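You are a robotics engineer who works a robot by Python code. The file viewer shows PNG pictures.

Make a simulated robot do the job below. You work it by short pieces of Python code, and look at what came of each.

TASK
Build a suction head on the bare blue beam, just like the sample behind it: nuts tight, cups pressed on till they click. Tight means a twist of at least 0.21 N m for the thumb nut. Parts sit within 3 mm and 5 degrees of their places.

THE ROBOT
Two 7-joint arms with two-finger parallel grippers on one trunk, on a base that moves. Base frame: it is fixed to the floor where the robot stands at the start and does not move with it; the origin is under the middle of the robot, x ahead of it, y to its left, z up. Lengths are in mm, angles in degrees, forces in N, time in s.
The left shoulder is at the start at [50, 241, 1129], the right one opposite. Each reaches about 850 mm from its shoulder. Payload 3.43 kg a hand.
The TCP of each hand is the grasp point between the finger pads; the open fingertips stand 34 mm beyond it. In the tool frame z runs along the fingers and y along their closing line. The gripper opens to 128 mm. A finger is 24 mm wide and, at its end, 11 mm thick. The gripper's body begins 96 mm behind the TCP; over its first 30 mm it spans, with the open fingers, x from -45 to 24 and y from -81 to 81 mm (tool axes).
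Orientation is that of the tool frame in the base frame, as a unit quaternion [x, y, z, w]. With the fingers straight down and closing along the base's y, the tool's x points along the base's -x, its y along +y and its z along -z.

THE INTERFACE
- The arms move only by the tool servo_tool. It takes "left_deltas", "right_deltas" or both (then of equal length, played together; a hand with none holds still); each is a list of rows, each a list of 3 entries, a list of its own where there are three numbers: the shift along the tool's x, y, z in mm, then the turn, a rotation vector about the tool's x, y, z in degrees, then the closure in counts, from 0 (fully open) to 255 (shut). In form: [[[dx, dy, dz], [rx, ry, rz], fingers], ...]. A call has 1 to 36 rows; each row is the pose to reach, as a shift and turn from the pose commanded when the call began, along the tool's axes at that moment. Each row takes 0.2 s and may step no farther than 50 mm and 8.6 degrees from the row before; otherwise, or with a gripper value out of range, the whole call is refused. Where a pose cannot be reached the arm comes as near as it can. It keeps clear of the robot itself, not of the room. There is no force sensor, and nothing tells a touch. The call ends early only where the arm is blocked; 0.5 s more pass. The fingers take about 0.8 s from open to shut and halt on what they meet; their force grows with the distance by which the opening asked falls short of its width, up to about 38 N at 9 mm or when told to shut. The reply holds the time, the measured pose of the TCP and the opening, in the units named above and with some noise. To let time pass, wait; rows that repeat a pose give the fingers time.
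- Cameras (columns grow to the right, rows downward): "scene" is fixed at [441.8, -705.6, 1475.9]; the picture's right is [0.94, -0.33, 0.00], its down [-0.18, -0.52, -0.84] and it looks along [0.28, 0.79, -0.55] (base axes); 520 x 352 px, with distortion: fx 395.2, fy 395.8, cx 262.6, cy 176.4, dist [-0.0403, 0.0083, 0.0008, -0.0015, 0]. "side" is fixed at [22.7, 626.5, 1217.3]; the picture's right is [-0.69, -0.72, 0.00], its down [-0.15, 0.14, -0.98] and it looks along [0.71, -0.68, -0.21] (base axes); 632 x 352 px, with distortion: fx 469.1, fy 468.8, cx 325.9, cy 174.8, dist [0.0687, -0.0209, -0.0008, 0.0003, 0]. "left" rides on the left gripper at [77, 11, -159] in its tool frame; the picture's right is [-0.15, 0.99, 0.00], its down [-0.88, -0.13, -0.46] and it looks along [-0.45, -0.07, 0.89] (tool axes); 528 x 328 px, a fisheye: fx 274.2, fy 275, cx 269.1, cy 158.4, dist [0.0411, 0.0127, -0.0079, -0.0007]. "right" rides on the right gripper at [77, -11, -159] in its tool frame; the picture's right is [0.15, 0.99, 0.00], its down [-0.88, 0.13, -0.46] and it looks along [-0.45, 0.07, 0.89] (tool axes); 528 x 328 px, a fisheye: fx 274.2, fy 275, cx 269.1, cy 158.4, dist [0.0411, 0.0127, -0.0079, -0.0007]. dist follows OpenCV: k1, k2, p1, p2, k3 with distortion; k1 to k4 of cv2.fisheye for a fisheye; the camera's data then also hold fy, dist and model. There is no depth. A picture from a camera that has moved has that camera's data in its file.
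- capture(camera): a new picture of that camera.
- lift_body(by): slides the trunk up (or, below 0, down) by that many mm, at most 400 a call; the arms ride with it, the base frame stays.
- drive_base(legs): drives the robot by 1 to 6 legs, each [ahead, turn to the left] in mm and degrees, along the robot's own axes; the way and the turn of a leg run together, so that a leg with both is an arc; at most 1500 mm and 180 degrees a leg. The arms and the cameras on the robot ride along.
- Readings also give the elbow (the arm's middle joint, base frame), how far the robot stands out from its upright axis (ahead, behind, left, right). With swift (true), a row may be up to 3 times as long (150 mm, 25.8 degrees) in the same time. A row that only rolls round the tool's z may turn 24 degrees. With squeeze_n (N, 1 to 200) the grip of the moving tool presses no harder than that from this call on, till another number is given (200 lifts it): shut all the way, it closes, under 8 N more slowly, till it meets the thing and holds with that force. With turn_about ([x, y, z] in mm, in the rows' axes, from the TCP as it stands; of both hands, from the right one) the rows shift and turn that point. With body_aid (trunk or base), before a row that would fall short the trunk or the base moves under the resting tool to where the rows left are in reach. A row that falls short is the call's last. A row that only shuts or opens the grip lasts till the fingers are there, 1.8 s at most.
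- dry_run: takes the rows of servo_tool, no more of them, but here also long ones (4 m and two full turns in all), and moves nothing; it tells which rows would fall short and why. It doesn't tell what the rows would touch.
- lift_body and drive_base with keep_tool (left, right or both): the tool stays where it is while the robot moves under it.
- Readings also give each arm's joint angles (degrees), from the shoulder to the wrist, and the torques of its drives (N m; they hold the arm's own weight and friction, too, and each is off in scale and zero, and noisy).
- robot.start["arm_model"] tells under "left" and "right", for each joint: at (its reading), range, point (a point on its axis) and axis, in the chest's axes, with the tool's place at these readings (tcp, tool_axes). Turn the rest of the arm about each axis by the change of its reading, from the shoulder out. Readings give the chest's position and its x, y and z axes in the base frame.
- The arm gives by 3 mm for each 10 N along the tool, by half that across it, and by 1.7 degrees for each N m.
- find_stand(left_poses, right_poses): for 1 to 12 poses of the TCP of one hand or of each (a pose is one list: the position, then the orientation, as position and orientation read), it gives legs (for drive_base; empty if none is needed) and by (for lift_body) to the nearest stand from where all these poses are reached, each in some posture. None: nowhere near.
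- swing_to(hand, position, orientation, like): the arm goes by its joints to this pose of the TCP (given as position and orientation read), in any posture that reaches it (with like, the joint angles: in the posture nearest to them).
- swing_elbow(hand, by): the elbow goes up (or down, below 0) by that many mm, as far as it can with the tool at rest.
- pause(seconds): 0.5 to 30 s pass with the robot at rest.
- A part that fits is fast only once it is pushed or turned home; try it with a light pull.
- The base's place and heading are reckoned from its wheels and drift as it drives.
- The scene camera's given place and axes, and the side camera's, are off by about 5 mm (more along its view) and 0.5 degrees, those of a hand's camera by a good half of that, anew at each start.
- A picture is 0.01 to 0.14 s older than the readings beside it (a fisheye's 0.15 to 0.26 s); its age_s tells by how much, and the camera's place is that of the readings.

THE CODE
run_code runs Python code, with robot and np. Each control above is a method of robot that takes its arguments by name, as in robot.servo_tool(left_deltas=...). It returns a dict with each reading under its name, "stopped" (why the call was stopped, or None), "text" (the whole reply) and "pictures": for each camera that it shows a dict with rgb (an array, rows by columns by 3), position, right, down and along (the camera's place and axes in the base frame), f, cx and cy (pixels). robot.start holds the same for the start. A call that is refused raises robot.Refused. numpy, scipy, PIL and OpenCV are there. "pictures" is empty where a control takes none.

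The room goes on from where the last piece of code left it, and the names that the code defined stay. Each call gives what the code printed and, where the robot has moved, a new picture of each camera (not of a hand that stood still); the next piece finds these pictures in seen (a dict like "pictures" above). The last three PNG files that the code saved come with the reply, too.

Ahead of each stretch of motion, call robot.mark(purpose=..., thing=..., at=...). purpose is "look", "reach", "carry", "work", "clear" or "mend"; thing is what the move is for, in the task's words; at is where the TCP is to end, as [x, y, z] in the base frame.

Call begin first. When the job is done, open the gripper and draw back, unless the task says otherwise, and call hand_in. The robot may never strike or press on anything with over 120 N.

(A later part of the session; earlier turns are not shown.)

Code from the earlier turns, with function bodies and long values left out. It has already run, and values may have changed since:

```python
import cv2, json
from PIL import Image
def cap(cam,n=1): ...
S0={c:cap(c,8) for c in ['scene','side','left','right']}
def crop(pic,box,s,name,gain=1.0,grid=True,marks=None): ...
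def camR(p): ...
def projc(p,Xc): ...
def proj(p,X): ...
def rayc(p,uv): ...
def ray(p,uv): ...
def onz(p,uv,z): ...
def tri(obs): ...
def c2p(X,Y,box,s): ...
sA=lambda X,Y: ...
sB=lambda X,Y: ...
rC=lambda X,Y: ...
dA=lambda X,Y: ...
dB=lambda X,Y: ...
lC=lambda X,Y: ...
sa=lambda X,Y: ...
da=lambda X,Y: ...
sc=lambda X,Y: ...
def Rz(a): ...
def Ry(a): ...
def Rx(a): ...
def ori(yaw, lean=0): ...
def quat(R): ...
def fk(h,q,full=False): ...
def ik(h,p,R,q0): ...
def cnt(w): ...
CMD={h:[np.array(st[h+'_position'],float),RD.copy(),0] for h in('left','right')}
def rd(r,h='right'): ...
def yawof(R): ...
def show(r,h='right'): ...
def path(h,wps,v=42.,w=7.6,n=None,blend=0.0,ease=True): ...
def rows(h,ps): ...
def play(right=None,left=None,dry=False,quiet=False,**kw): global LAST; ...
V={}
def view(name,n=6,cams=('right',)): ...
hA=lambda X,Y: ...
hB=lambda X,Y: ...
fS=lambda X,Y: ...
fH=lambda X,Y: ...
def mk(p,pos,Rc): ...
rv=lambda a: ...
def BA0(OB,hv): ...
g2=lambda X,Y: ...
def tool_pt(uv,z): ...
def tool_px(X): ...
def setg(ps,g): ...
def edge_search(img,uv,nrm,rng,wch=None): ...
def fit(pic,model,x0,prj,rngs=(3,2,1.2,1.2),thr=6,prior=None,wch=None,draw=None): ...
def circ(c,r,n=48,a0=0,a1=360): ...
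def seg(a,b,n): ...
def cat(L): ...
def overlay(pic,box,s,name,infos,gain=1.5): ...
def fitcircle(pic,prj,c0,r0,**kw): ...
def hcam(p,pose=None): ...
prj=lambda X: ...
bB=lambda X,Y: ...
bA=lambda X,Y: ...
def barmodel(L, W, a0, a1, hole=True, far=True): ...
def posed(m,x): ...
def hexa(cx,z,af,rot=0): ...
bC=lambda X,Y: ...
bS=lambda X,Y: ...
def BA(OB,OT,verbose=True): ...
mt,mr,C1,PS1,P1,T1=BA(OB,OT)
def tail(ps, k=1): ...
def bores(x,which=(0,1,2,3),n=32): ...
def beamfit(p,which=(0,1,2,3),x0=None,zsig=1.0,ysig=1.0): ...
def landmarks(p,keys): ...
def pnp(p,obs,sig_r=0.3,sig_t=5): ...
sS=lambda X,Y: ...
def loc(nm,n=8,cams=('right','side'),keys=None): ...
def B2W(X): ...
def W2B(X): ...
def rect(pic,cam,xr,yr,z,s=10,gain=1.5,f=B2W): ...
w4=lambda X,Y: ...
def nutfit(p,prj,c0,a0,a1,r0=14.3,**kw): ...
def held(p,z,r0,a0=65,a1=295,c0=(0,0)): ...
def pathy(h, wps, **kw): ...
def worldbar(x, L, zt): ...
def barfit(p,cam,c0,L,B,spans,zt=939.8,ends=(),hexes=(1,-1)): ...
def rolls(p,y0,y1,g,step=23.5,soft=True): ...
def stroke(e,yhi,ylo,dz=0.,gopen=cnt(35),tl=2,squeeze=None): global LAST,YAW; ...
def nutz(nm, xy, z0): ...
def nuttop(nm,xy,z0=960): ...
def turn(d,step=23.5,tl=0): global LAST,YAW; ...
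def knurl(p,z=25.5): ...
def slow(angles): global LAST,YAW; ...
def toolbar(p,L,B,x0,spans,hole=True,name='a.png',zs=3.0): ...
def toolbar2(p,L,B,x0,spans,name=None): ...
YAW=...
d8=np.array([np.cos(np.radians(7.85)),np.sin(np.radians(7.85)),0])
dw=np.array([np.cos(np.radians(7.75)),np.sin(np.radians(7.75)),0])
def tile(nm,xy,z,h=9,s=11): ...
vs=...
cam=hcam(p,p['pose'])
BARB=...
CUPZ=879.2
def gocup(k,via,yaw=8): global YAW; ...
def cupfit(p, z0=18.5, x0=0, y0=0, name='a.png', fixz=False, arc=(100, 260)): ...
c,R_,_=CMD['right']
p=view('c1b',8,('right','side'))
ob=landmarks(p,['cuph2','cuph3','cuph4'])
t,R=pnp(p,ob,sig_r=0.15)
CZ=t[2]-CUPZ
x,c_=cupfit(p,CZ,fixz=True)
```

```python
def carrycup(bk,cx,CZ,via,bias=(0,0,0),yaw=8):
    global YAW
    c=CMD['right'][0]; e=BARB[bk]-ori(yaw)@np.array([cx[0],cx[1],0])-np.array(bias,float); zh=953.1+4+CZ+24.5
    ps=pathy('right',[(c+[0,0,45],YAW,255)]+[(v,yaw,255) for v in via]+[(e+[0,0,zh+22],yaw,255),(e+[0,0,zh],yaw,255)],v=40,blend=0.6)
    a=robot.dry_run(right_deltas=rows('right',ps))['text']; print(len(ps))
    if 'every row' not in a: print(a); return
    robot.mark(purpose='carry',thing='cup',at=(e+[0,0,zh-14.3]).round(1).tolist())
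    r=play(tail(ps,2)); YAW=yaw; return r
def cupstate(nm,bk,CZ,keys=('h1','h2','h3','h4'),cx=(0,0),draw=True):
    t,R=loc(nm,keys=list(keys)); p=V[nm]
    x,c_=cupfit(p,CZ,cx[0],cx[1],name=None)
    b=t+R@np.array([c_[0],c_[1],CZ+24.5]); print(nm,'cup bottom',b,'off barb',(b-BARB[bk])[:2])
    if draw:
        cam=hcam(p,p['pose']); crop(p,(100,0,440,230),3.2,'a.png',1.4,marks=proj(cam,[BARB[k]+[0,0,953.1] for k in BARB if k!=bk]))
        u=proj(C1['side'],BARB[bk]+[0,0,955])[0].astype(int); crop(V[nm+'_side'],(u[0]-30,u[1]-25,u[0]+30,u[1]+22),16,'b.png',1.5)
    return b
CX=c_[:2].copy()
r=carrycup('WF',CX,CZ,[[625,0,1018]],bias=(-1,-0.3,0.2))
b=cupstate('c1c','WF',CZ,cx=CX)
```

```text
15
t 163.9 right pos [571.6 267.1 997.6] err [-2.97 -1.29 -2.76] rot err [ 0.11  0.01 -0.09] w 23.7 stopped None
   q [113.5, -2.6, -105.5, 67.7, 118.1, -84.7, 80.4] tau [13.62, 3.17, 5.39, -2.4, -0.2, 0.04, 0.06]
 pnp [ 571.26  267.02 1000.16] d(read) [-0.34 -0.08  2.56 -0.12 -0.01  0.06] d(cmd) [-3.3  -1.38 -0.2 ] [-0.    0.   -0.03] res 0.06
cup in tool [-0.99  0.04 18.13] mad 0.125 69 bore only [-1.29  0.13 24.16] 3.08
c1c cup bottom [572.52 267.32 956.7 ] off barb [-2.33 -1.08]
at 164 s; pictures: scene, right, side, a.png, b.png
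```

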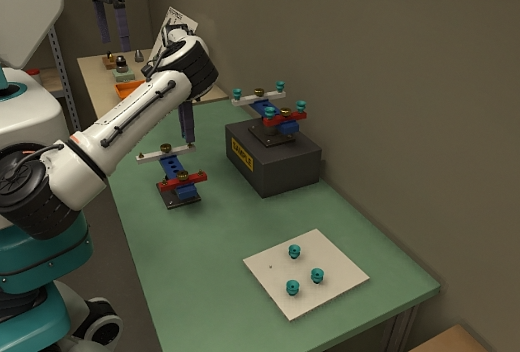

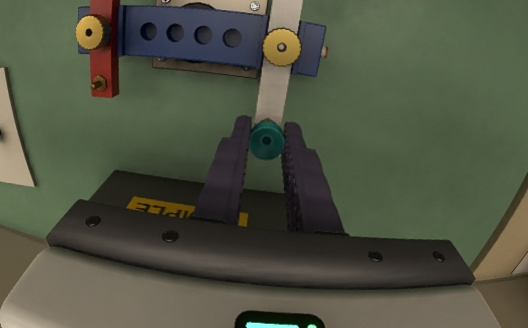

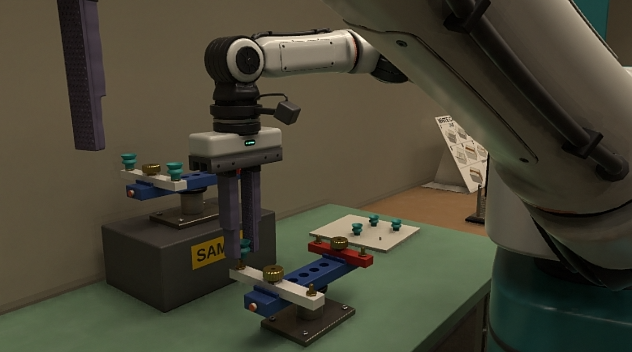

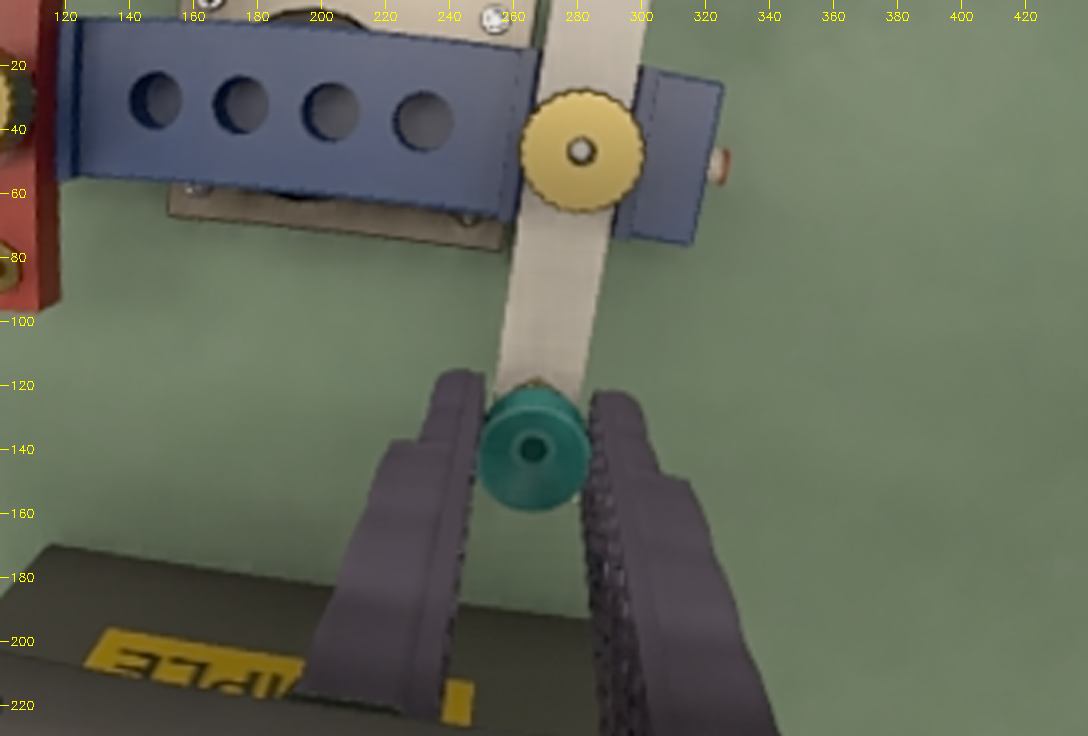

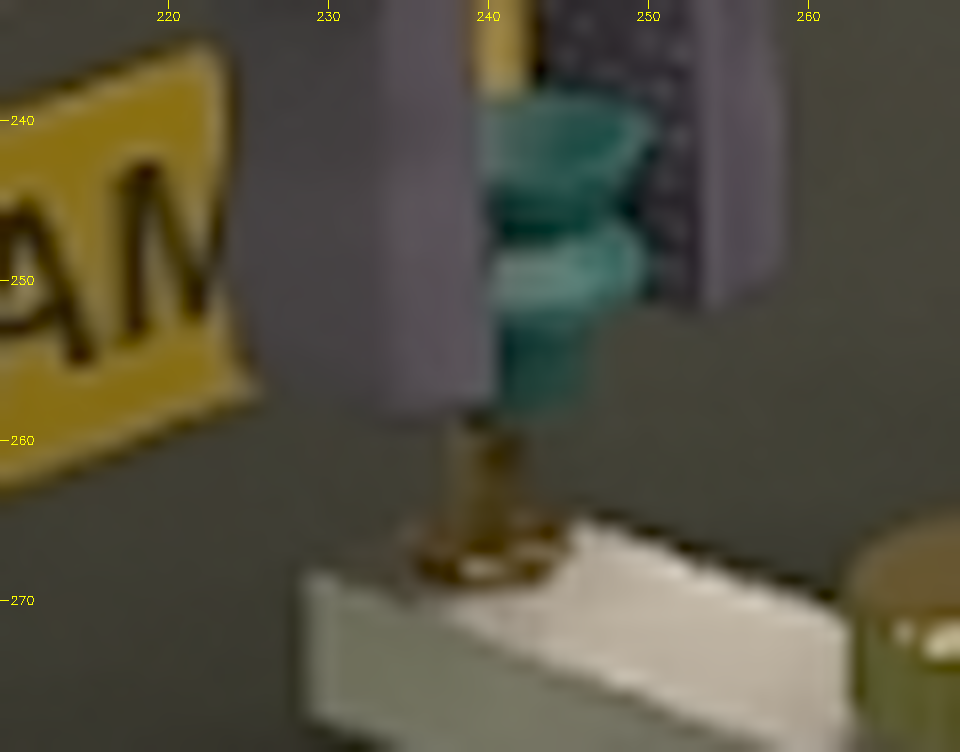

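```python
Image.fromarray(np.hstack([crop(V['c1c_side'],(366,222,400,250),14,None,1.3),crop(seen['scene'],(256,252,290,280),14,None,1.3)])).save('c.png')
c,R_,_=CMD['right']; e=c+[2.0,1.0,0]
ps=path('right',[(e+[0,0,-1.5],R_,255),(e+[0,0,-6],R_,255)],v=2.5,blend=0.3)
r=play(tail(ps,2))
b=cupstate('c1d','WF',CZ,cx=CX)
```

```text
t 165.4 right pos [573.9 268.4 994. ] err [-2.67 -0.99 -0.36] rot err [ 0.1   0.24 -0.09] w 23.7 stopped None
   q [112.7, -3.1, -105.6, 66.3, 117.8, -84.9, 79.5] tau [12.59, 2.19, 4.28, -2.93, -0.74, 0.38, -0.02]
 pnp [574.53 268.44 996.39] d(read) [ 0.63  0.04  2.39 -0.08 -0.01  0.04] d(cmd) [-2.04 -0.95  2.03] [ 0.02  0.23 -0.05] res 0.08
cup in tool [-1.19  0.06 18.54] mad 0.127 67 bore only [-1.31  0.13 24.16] 3.05
c1d cup bottom [575.63 268.77 952.92] off barb [0.78 0.37]
at 165 s; pictures: scene, right, side, c.png, a.png, b.png
```

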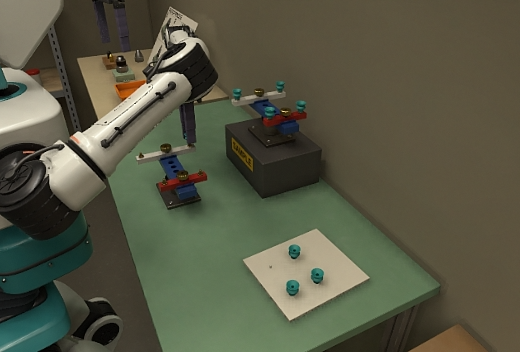

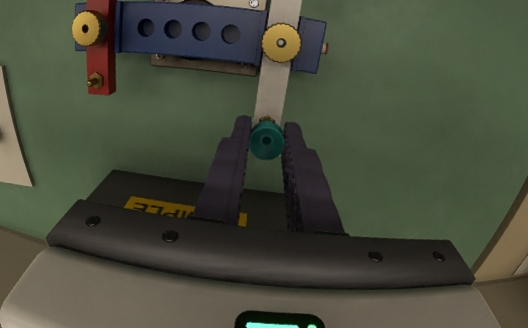

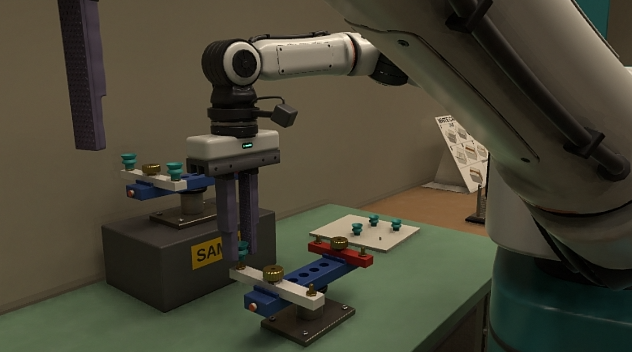

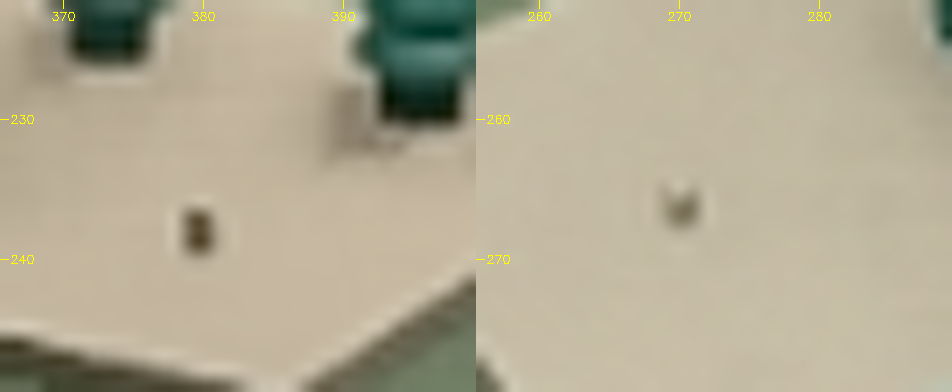

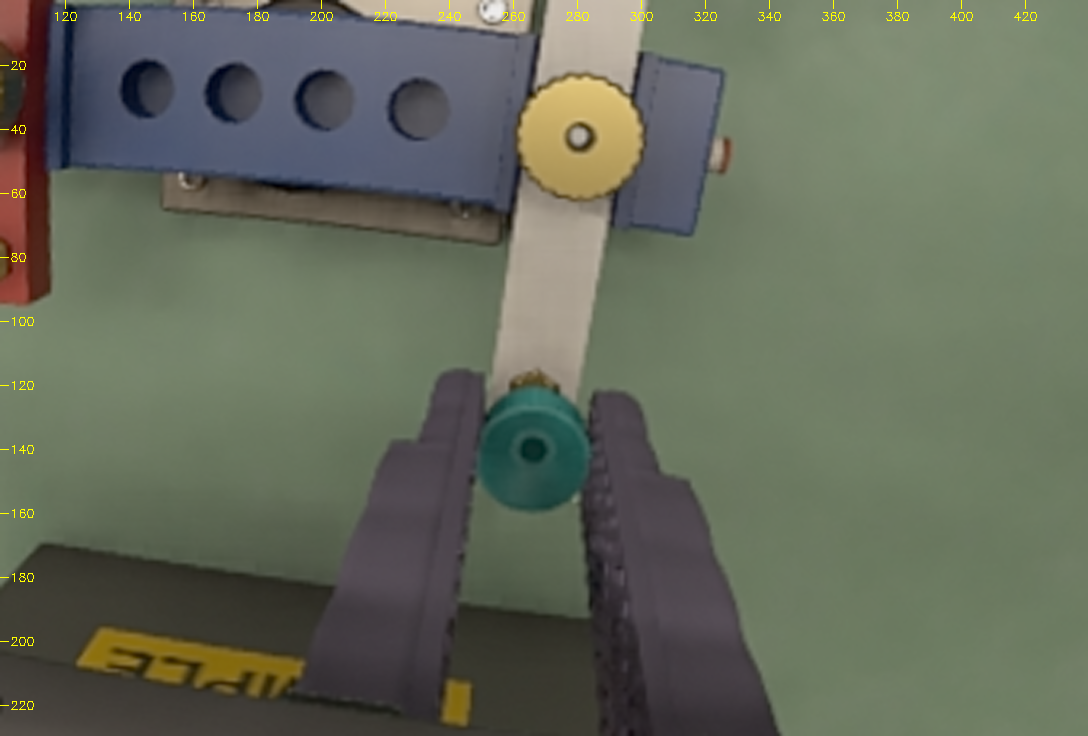

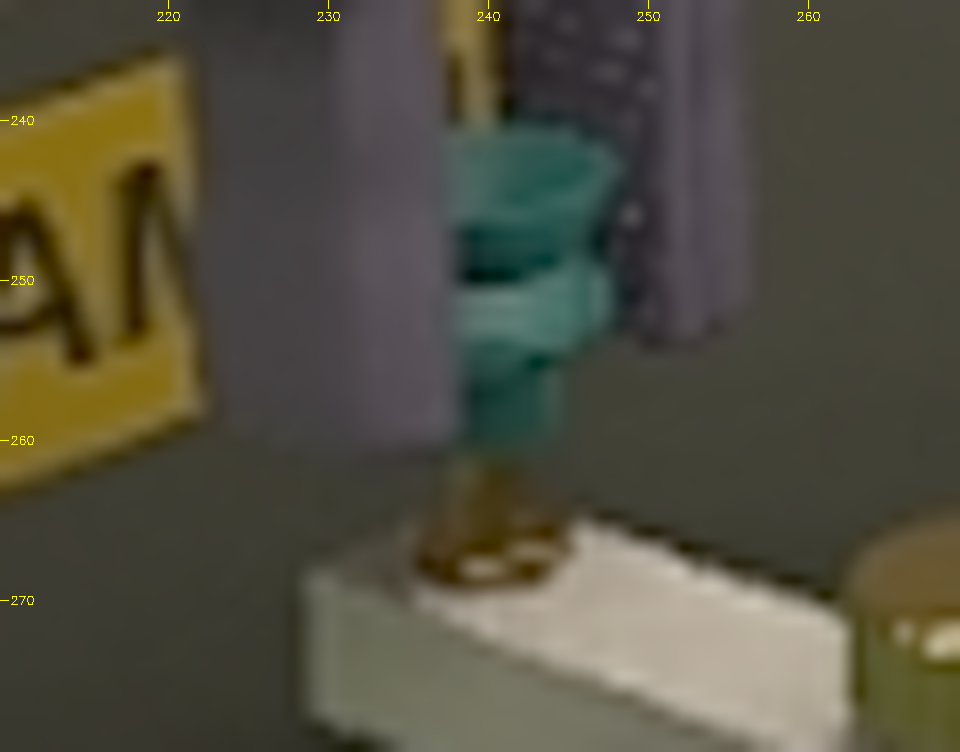

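```python
c,R_,_=CMD['right']; e=c+[-1.15,-0.55,0]
ps=[(p_,R_,255) for p_ in (c+[-0.6,-0.3,1.4],e+[0,0,1.4],e+[0,0,0],e+[0,0,-1.5],e+[0,0,-1.5],e+[0,0,-1.5])]
r=play(ps)
b=cupstate('c1e','WF',CZ,cx=CX)
```

```text
t 166.7 right pos [575.2 268.4 993.7] err [-0.22 -0.44  0.84] rot err [ 0.11  0.01 -0.09] w 23.7 stopped None
   q [112.8, -2.9, -105.6, 67.0, 117.6, -84.6, 80.0] tau [12.63, 2.2, 5.0, -2.59, -0.34, 0.24, 0.0]
 pnp [573.73 268.45 995.47] d(read) [-1.47  0.05  1.77 -0.14 -0.    0.07] d(cmd) [-1.69 -0.39  2.61] [-0.03  0.   -0.02] res 0.09
cup in tool [-0.89  0.03 17.94] mad 0.106 68 bore only [-1.29  0.14 24.16] 3.09
c1e cup bottom [574.98 268.75 952.01] off barb [0.13 0.35]
at 167 s; pictures: scene, side, a.png, b.png
```

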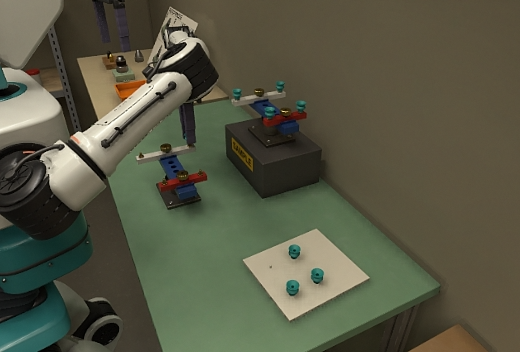

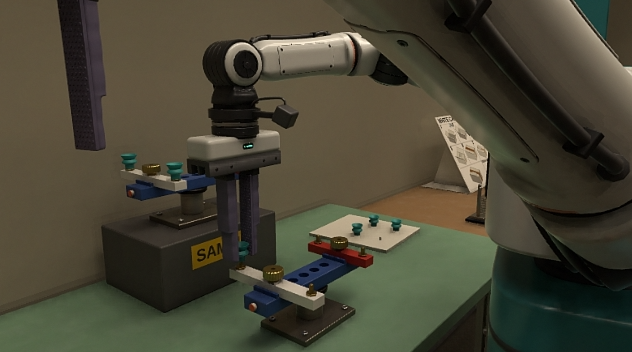

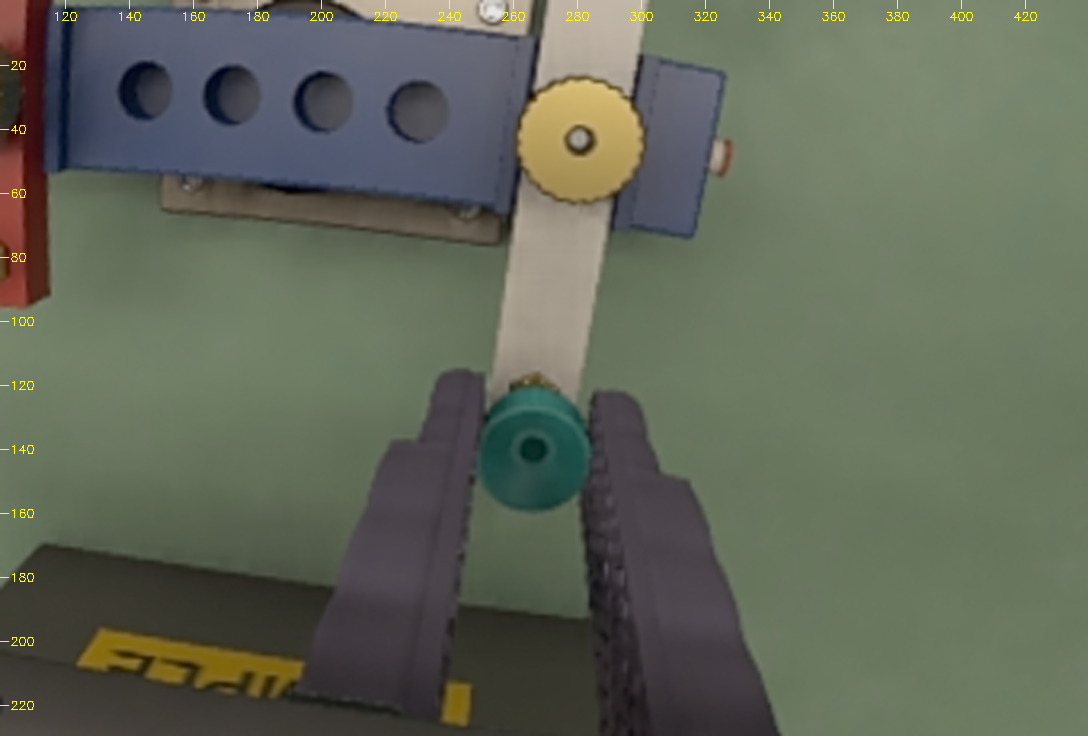

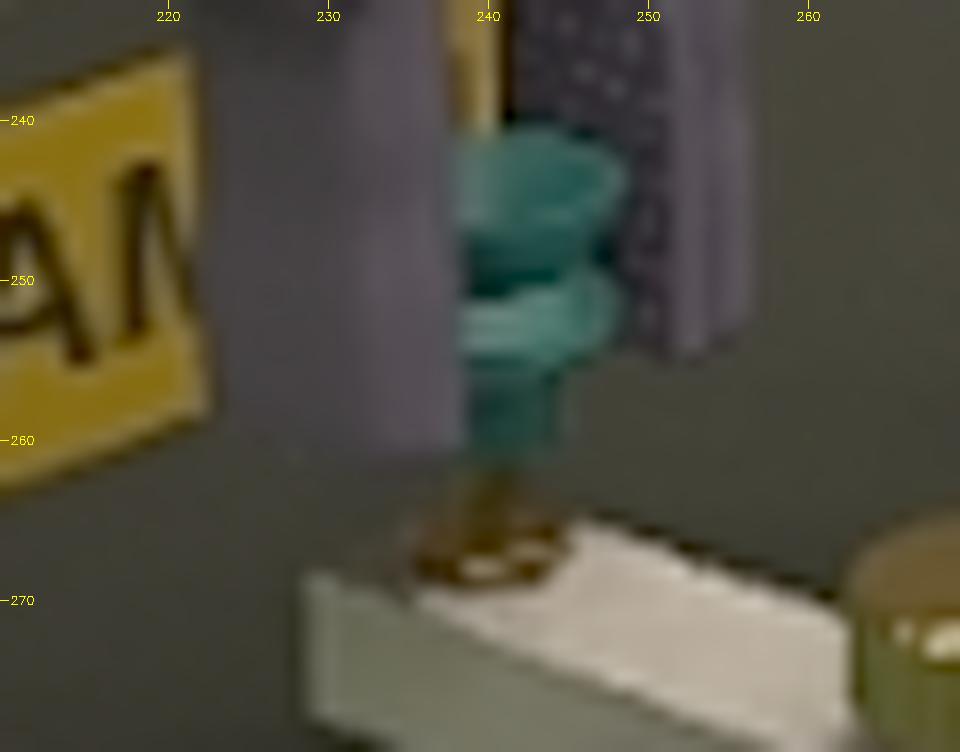

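```python
robot.mark(purpose='work',thing='cup',at=[575.2,268.5,984])
c,R_,_=CMD['right']; e=c+[-0.2,-0.3,-6.0]
ps=path('right',[(e,R_,255)],v=2.0)
r=play(tail(ps,1))
b=cupstate('c1f','WF',CZ,cx=CX)
```

```text
t 168.2 right pos [573.8 266.7 987.8] err [-1.42 -1.84  0.94] rot err [ 0.1   0.24 -0.09] w 23.7 stopped None
   q [112.2, -2.6, -105.8, 67.5, 117.2, -83.9, 80.2] tau [13.15, 3.55, 4.49, -2.71, -0.79, -0.11, 0.0]
 pnp [573.96 268.01 989.42] d(read) [ 0.16  1.31  1.62 -0.1  -0.01  0.06] d(cmd) [-1.26 -0.54  2.55] [ 0.    0.23 -0.03] res 0.05
cup in tool [-1.    0.07 18.17] mad 0.131 69 bore only [-1.29  0.16 24.16] 3.07
c1f cup bottom [575.05 268.35 945.95] off barb [ 0.2  -0.05]
at 168 s; pictures: scene, right, side, a.png, b.png
```

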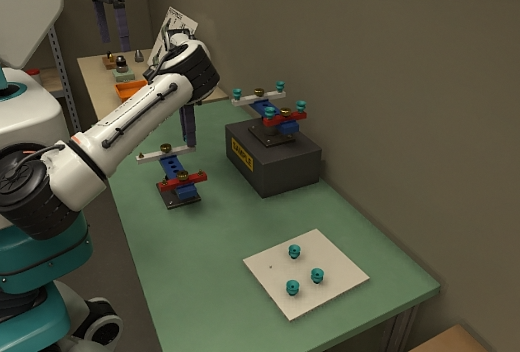

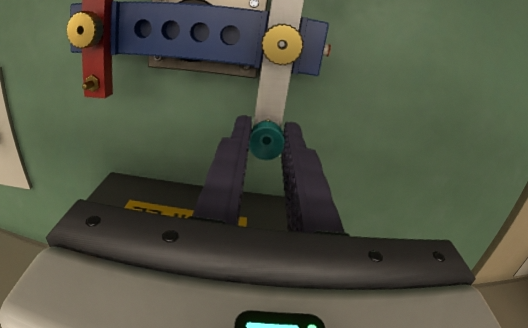

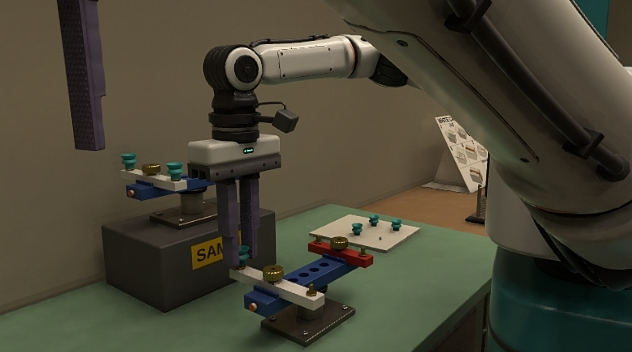

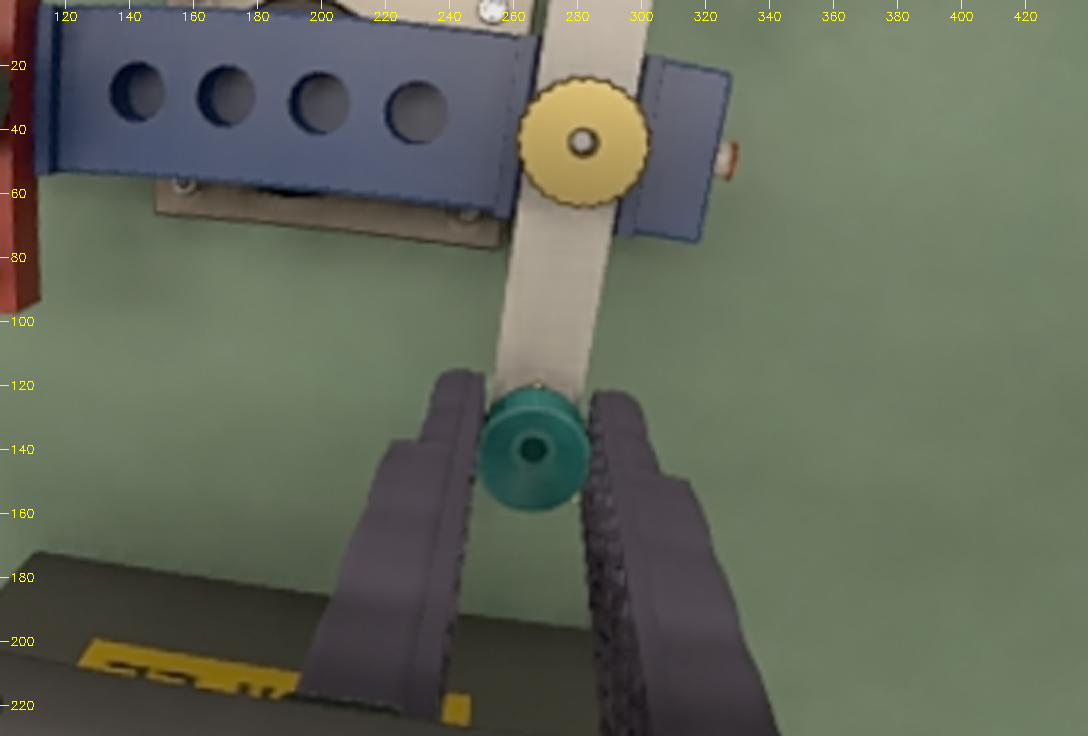

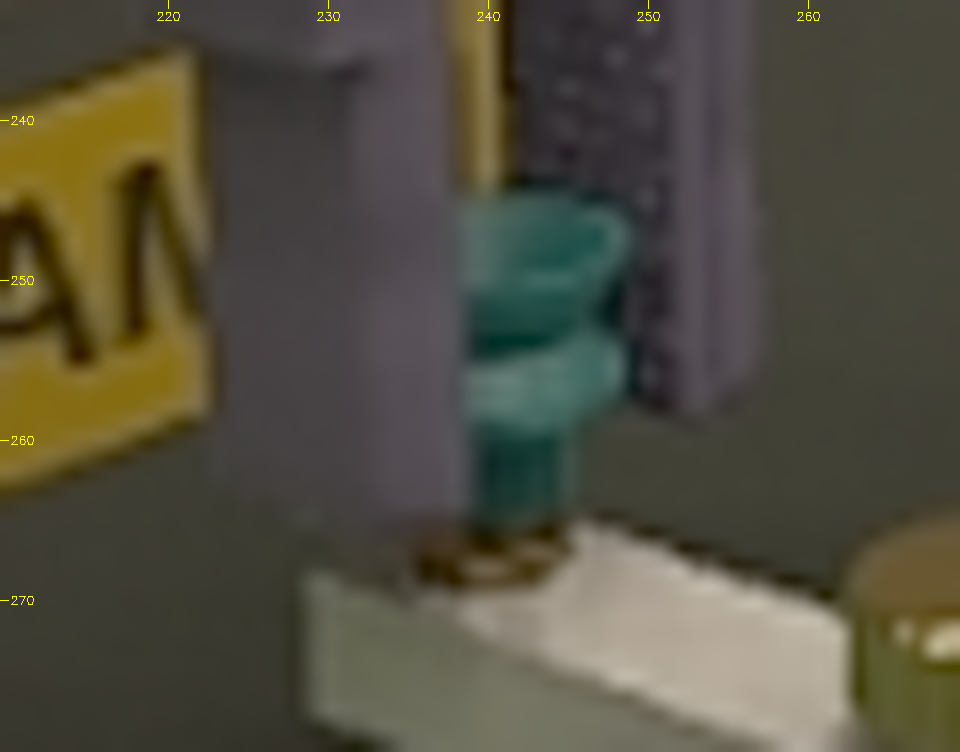

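```python
c,R_,_=CMD['right']; e=c+[-0.4,0,-7.0]
ps=path('right',[(e,R_,255)],v=2.4)
r=play(tail(ps,1))
b=cupstate('c1g','WF',CZ,cx=CX)
```

```text
t 169.5 right pos [574.6 268.5 984.6] err [-0.22 -0.04  4.74] rot err [ 0.34  0.02 -0.09] w 23.7 stopped None
   q [111.8, -2.5, -105.9, 67.8, 116.7, -83.5, 80.4] tau [9.27, 2.03, 1.91, -1.75, -0.82, -0.23, 0.0]
 pnp [573.4  267.91 985.85] d(read) [-1.2  -0.59  1.25 -0.17 -0.01  0.03] d(cmd) [-1.42 -0.63  5.98] [ 0.17  0.01 -0.06] res 0.06
cup in tool [-0.65  0.05 17.38] mad 0.137 67 bore only [-1.29  0.18 24.16] 3.13
c1g cup bottom [574.64 268.4  942.38] off barb [-0.21 -0.  ]
at 170 s; pictures: scene, right, side, a.png, b.png
```

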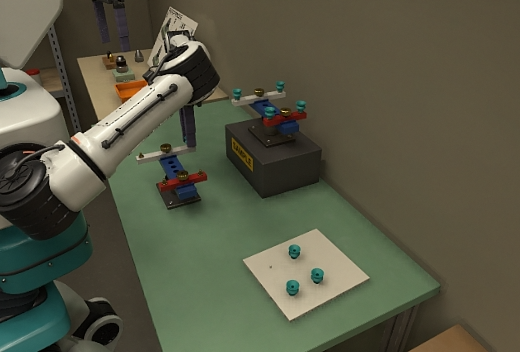

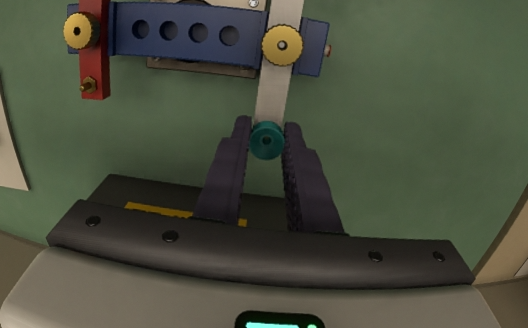

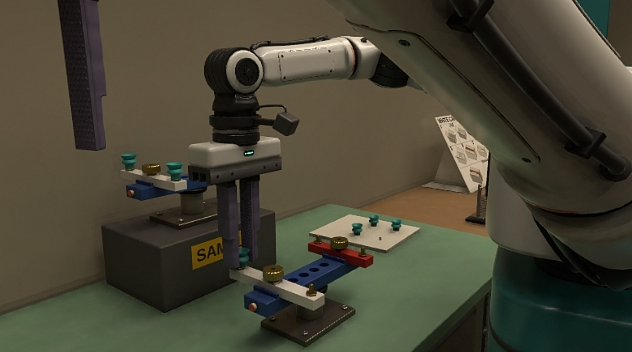

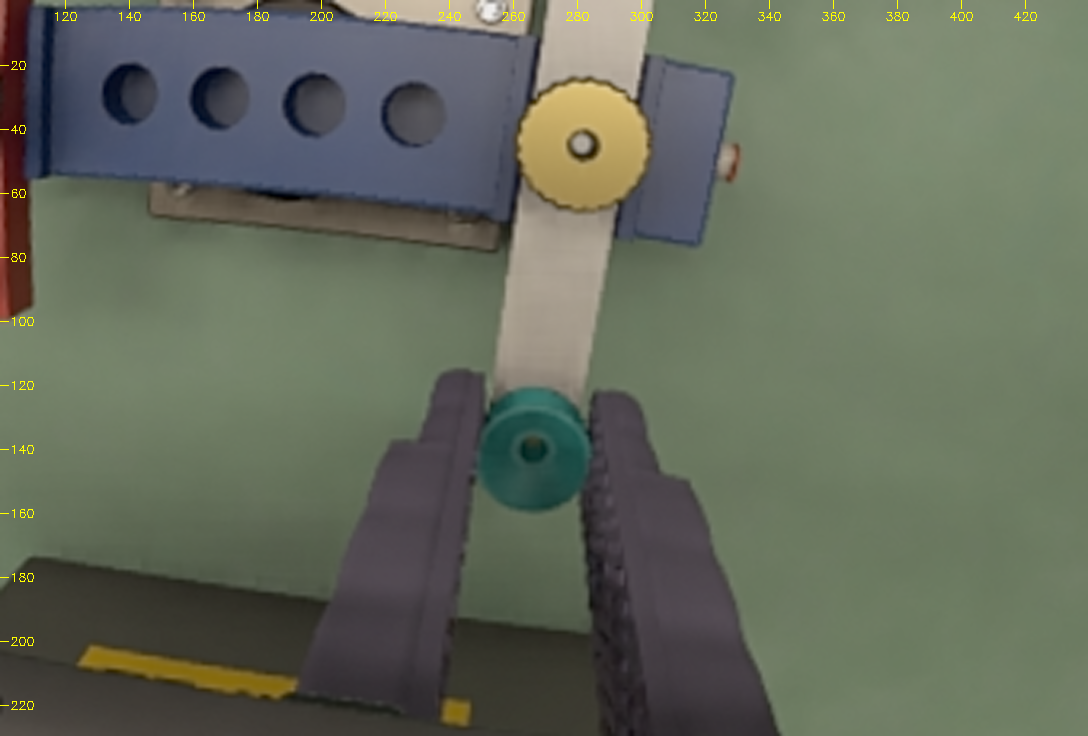

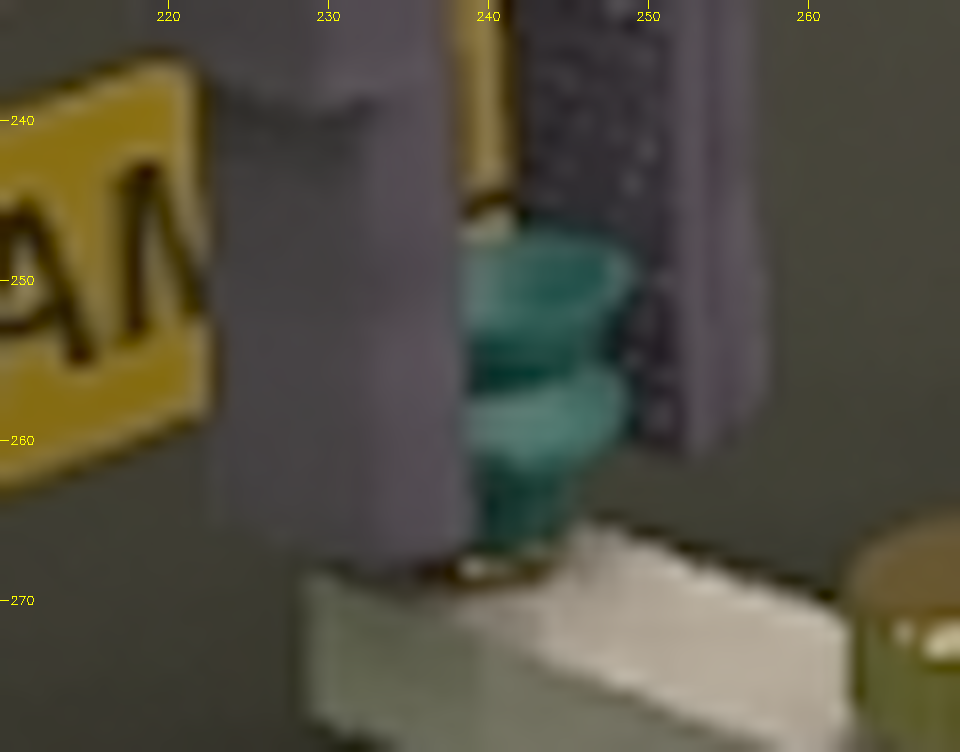

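```python
c,R_,_=CMD['right']
r=play([(c+[0,0,d],R_,255) for d in(-1.8,-3.4,-3.4)])
b=cupstate('c1h','WF',CZ,cx=CX,draw=False)
c,R_,_=CMD['right']; e=np.r_[c[:2],988.6]
r=play(tail(path('right',[(e,R_,255)],v=5),1))
b=cupstate('c1i','WF',CZ,cx=CX)
```

```text
t 170.2 right pos [574.5 268.7 984.5] err [-0.32  0.16  8.04] rot err [ 0.24 -0.1  -0.2 ] w 23.7 stopped None
   q [111.7, -2.6, -105.9, 67.8, 116.5, -83.4, 80.6] tau [6.64, 0.58, 0.94, -0.83, -0.43, 0.1, -0.01]
 pnp [573.33 268.06 985.62] d(read) [-1.17 -0.64  1.12 -0.12 -0.01  0.08] d(cmd) [-1.49 -0.48  9.15] [ 0.12 -0.1  -0.12] res 0.07
cup in tool [-1.13  0.07 18.25] mad 0.101 66 bore only [-1.4   0.15 24.16] 3.08
c1h cup bottom [574.77 268.49 942.15] off barb [-0.08  0.09]
t 171.5 right pos [574.5 268.8 984.5] err [-0.32  0.26 -4.1 ] rot err [ 0.11  0.01 -0.2 ] w 23.7 stopped None
   q [111.8, -2.6, -105.6, 68.1, 116.4, -83.7, 80.9] tau [15.61, 1.98, 7.2, -3.23, 0.18, -0.05, -0.08]
 pnp [573.38 268.29 985.6 ] d(read) [-1.12 -0.51  1.1  -0.13 -0.01  0.1 ] d(cmd) [-1.43 -0.26 -3.  ] [-0.02 -0.   -0.11] res 0.09
cup in tool [-1.26  0.09 18.48] mad 0.11 68 bore only [-1.42  0.14 24.16] 3.07
c1i cup bottom [574.77 268.61 942.13] off barb [-0.08  0.21]
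at 172 s; pictures: scene, side, a.png, b.png
```

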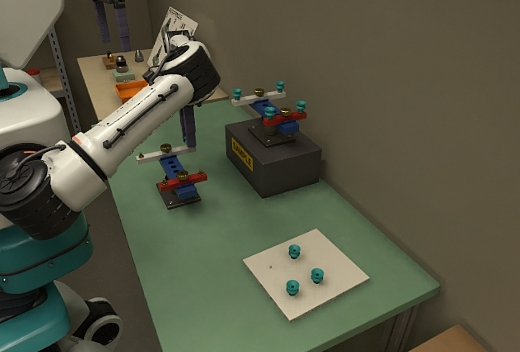

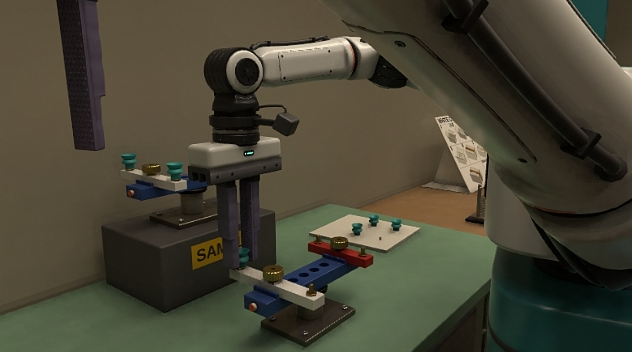

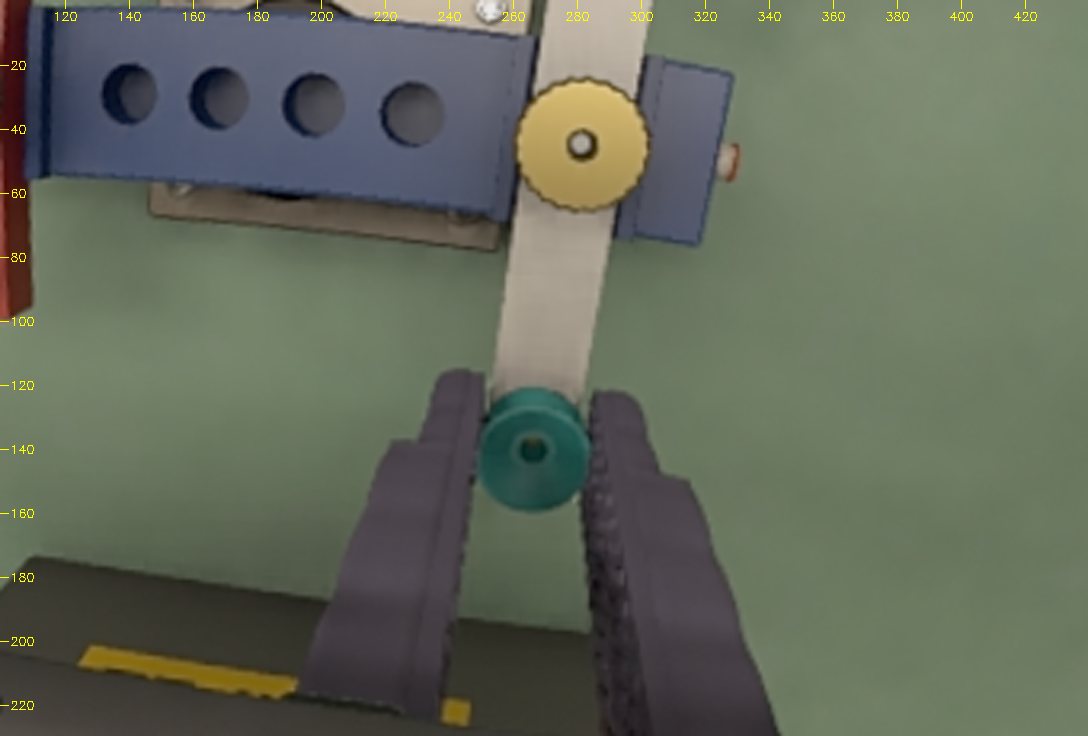

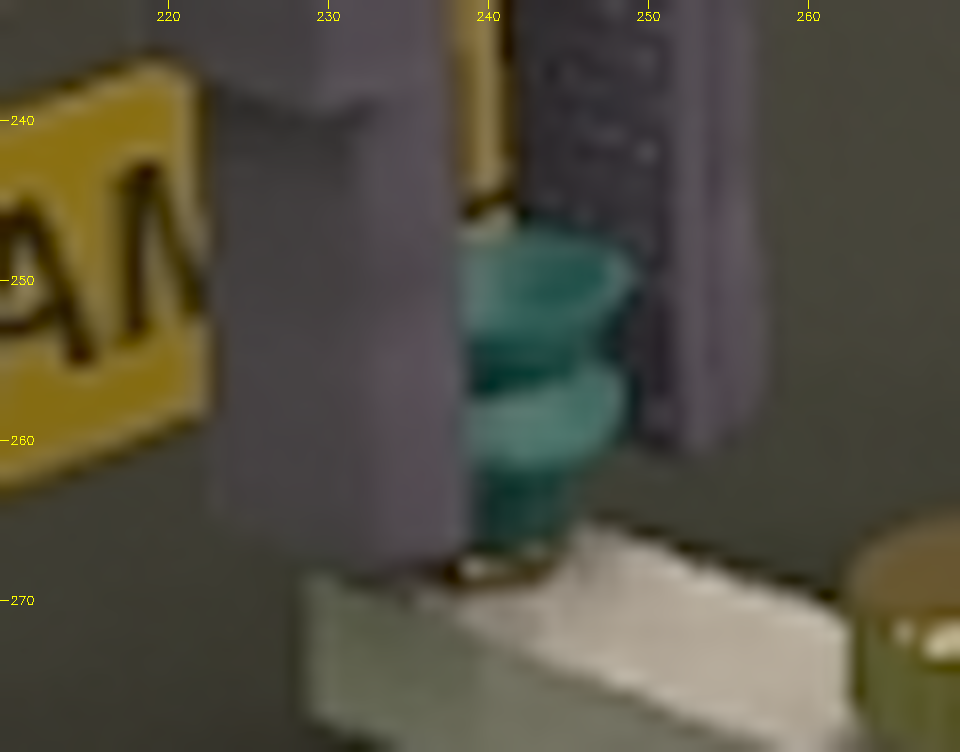

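```python
def gripcup(nm,others):
    global CZ,CX
    p=view(nm+'a',3,('right',))
    c0,r0,i0=fitcircle(p,tool_px,[0,0,24.2],3.1,rngs=(5,3,1.5,1)); print('before closing',c0,r0,i0['mad'])
    if not(2.7<r0<3.5 and np.abs(c0[:2]).max()<4.5):
        crop(p,(200,90,340,200),7,'a.png',1.4); return False
    c,R_,_=CMD['right']; r=play([(c,R_,255)])
    p=view(nm+'b',8,('right','side'))
    ob=landmarks(p,others) if others else {}
    if len(ob)>=2: t,R=pnp(p,ob,sig_r=0.1); CZ=t[2]-CUPZ
    else: CZ=None
    x,c_=cupfit(p,CZ or 18.9); CX=c_[:2].copy(); print('CZ',CZ,'read-based',p['tcp'][0][2]+0.8-CUPZ)
    return 22<r['right_grip_width']<26
robot.mark(purpose='clear',thing='cup',at=[574.8,268.5,1022])
r=gocup('cuph3',[[630,30,1020]])
ok=gripcup('c2',['cuph2','cuph4']); print(ok)
```

```text
17 [[ 673.68  -53.6   983.25]
 [ 690.14  -85.1   969.41]
 [ 706.59 -116.59  955.57]
 [ 717.85 -138.14  934.13]
 [ 719.15 -140.63  908.79]
 [ 719.15 -140.63  899.7 ]]
t 175.8 right pos [ 718.9 -141.4  899.3] err [-0.25 -0.77 -0.4 ] rot err [ 0.12 -0.11 -0.09] w 40.5 stopped None
   q [114.5, 64.2, -121.0, 99.5, 99.0, -79.7, 46.3] tau [10.15, -2.86, 6.67, -0.7, -0.19, -0.02, 0.05]
before closing [ 0.76  0.34 24.2 ] 3.0291672480231298 0.06706167837703088
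t 176.9 right pos [ 718.9 -141.6  899.2] err [-0.25 -0.97 -0.5 ] rot err [ 0.12 -0.11 -0.09] w 23.5 stopped None
   q [114.4, 64.3, -121.0, 99.5, 98.9, -79.7, 46.3] tau [10.31, -3.27, 6.63, -0.84, -0.12, -0.07, 0.02]
 pnp [ 718.6  -141.09  899.27] d(read) [-0.3   0.51  0.07 -0.    0.01  0.02] d(cmd) [-0.55 -0.46 -0.43] [ 0.12 -0.1  -0.07] res 0.1
cup in tool [-0.78  0.04 20.  ] mad 0.122 68 bore only [-0.8   0.09 25.27] 3.06
CZ 20.068624743564214 read-based 20.799999999999955
True
at 177 s; pictures: scene, right, side, a.png
```

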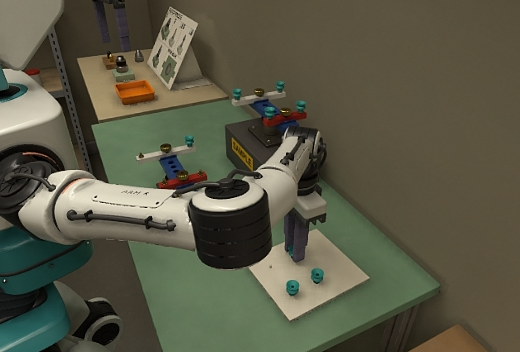

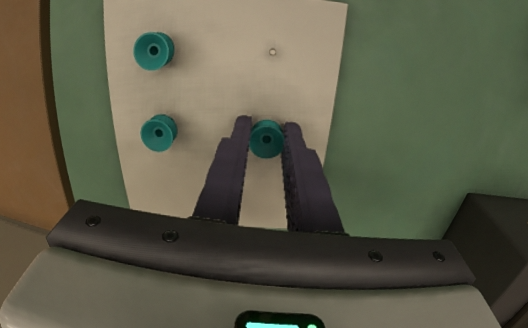

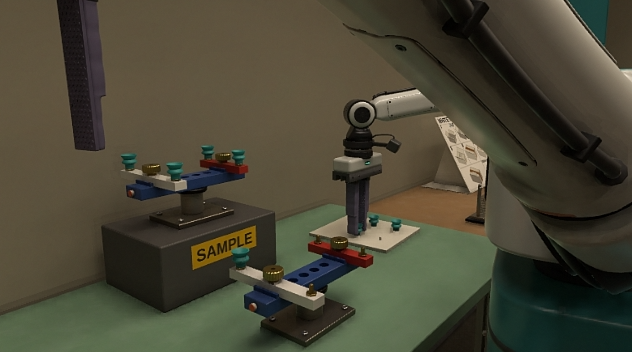

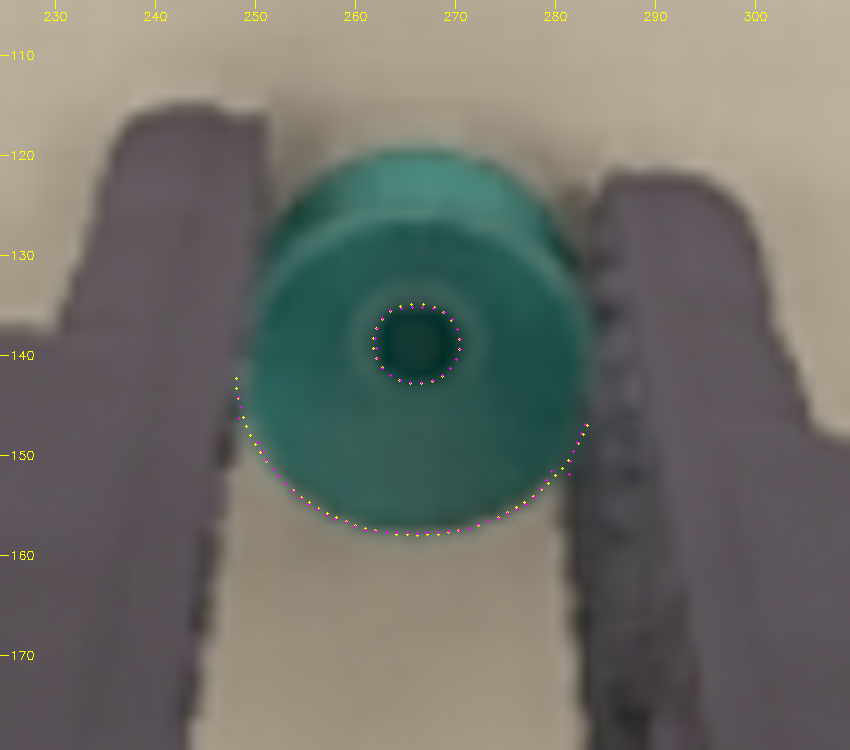

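```python
def carrycup(bk,cx,CZ,via,bias=(0,0,0),yaw=8):
    global YAW
    c=CMD['right'][0]; e=BARB[bk]-ori(yaw)@np.array([cx[0],cx[1],0])-np.array(bias,float); zh=953.1+5+CZ+24.5
    ps=pathy('right',[(c+[0,0,45],YAW+np.clip(yaw-YAW,-5,5),255)]+[(v,YAW+0.6*(yaw-YAW),255) for v in via]+[(e+[0,0,zh+24],yaw,255),(e+[0,0,zh+2.5],yaw,255)],v=40,blend=0.6)
    ps+=[(e+[0,0,zh+d],ori(yaw),255) for d in(0.8,0.1,0,0)]
    a=robot.dry_run(right_deltas=rows('right',ps))['text']; print(len(ps))
    if 'every row' not in a: print(a); return
    robot.mark(purpose='carry',thing='cup',at=(e+[0,0,zh-15.8]).round(1).tolist())
    r=play(ps); YAW=yaw; return r
r=carrycup('WN',CX,CZ,[[560,40,1020]],bias=(-0.5,0,0.2),yaw=80)
b=cupstate('c2c','WN',CZ,cx=CX)
```

```text
20
t 181.0 right pos [ 442.4  250.  1001.4] err [ 0.33  0.4  -1.07] rot err [ 0.35  0.29 -0.23] w 23.5 stopped None
   q [116.0, -2.7, -97.0, 90.2, 116.3, -82.2, 32.3] tau [11.4, 3.19, 6.14, -2.53, -0.11, -0.13, -0.03]
 pnp [ 442.1   249.54 1003.56] d(read) [-0.3  -0.46  2.16 -0.03 -0.01  0.11] d(cmd) [ 0.03 -0.06  1.09] [ 0.32  0.28 -0.11] res 0.04
cup in tool [-1.05  0.03 20.78] mad 0.171 69 bore only [-0.77  0.08 25.27] 3.02
c2c cup bottom [441.94 250.57 959.  ] off barb [0.32 0.17]
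at 181 s; pictures: scene, right, side, a.png, b.png
```

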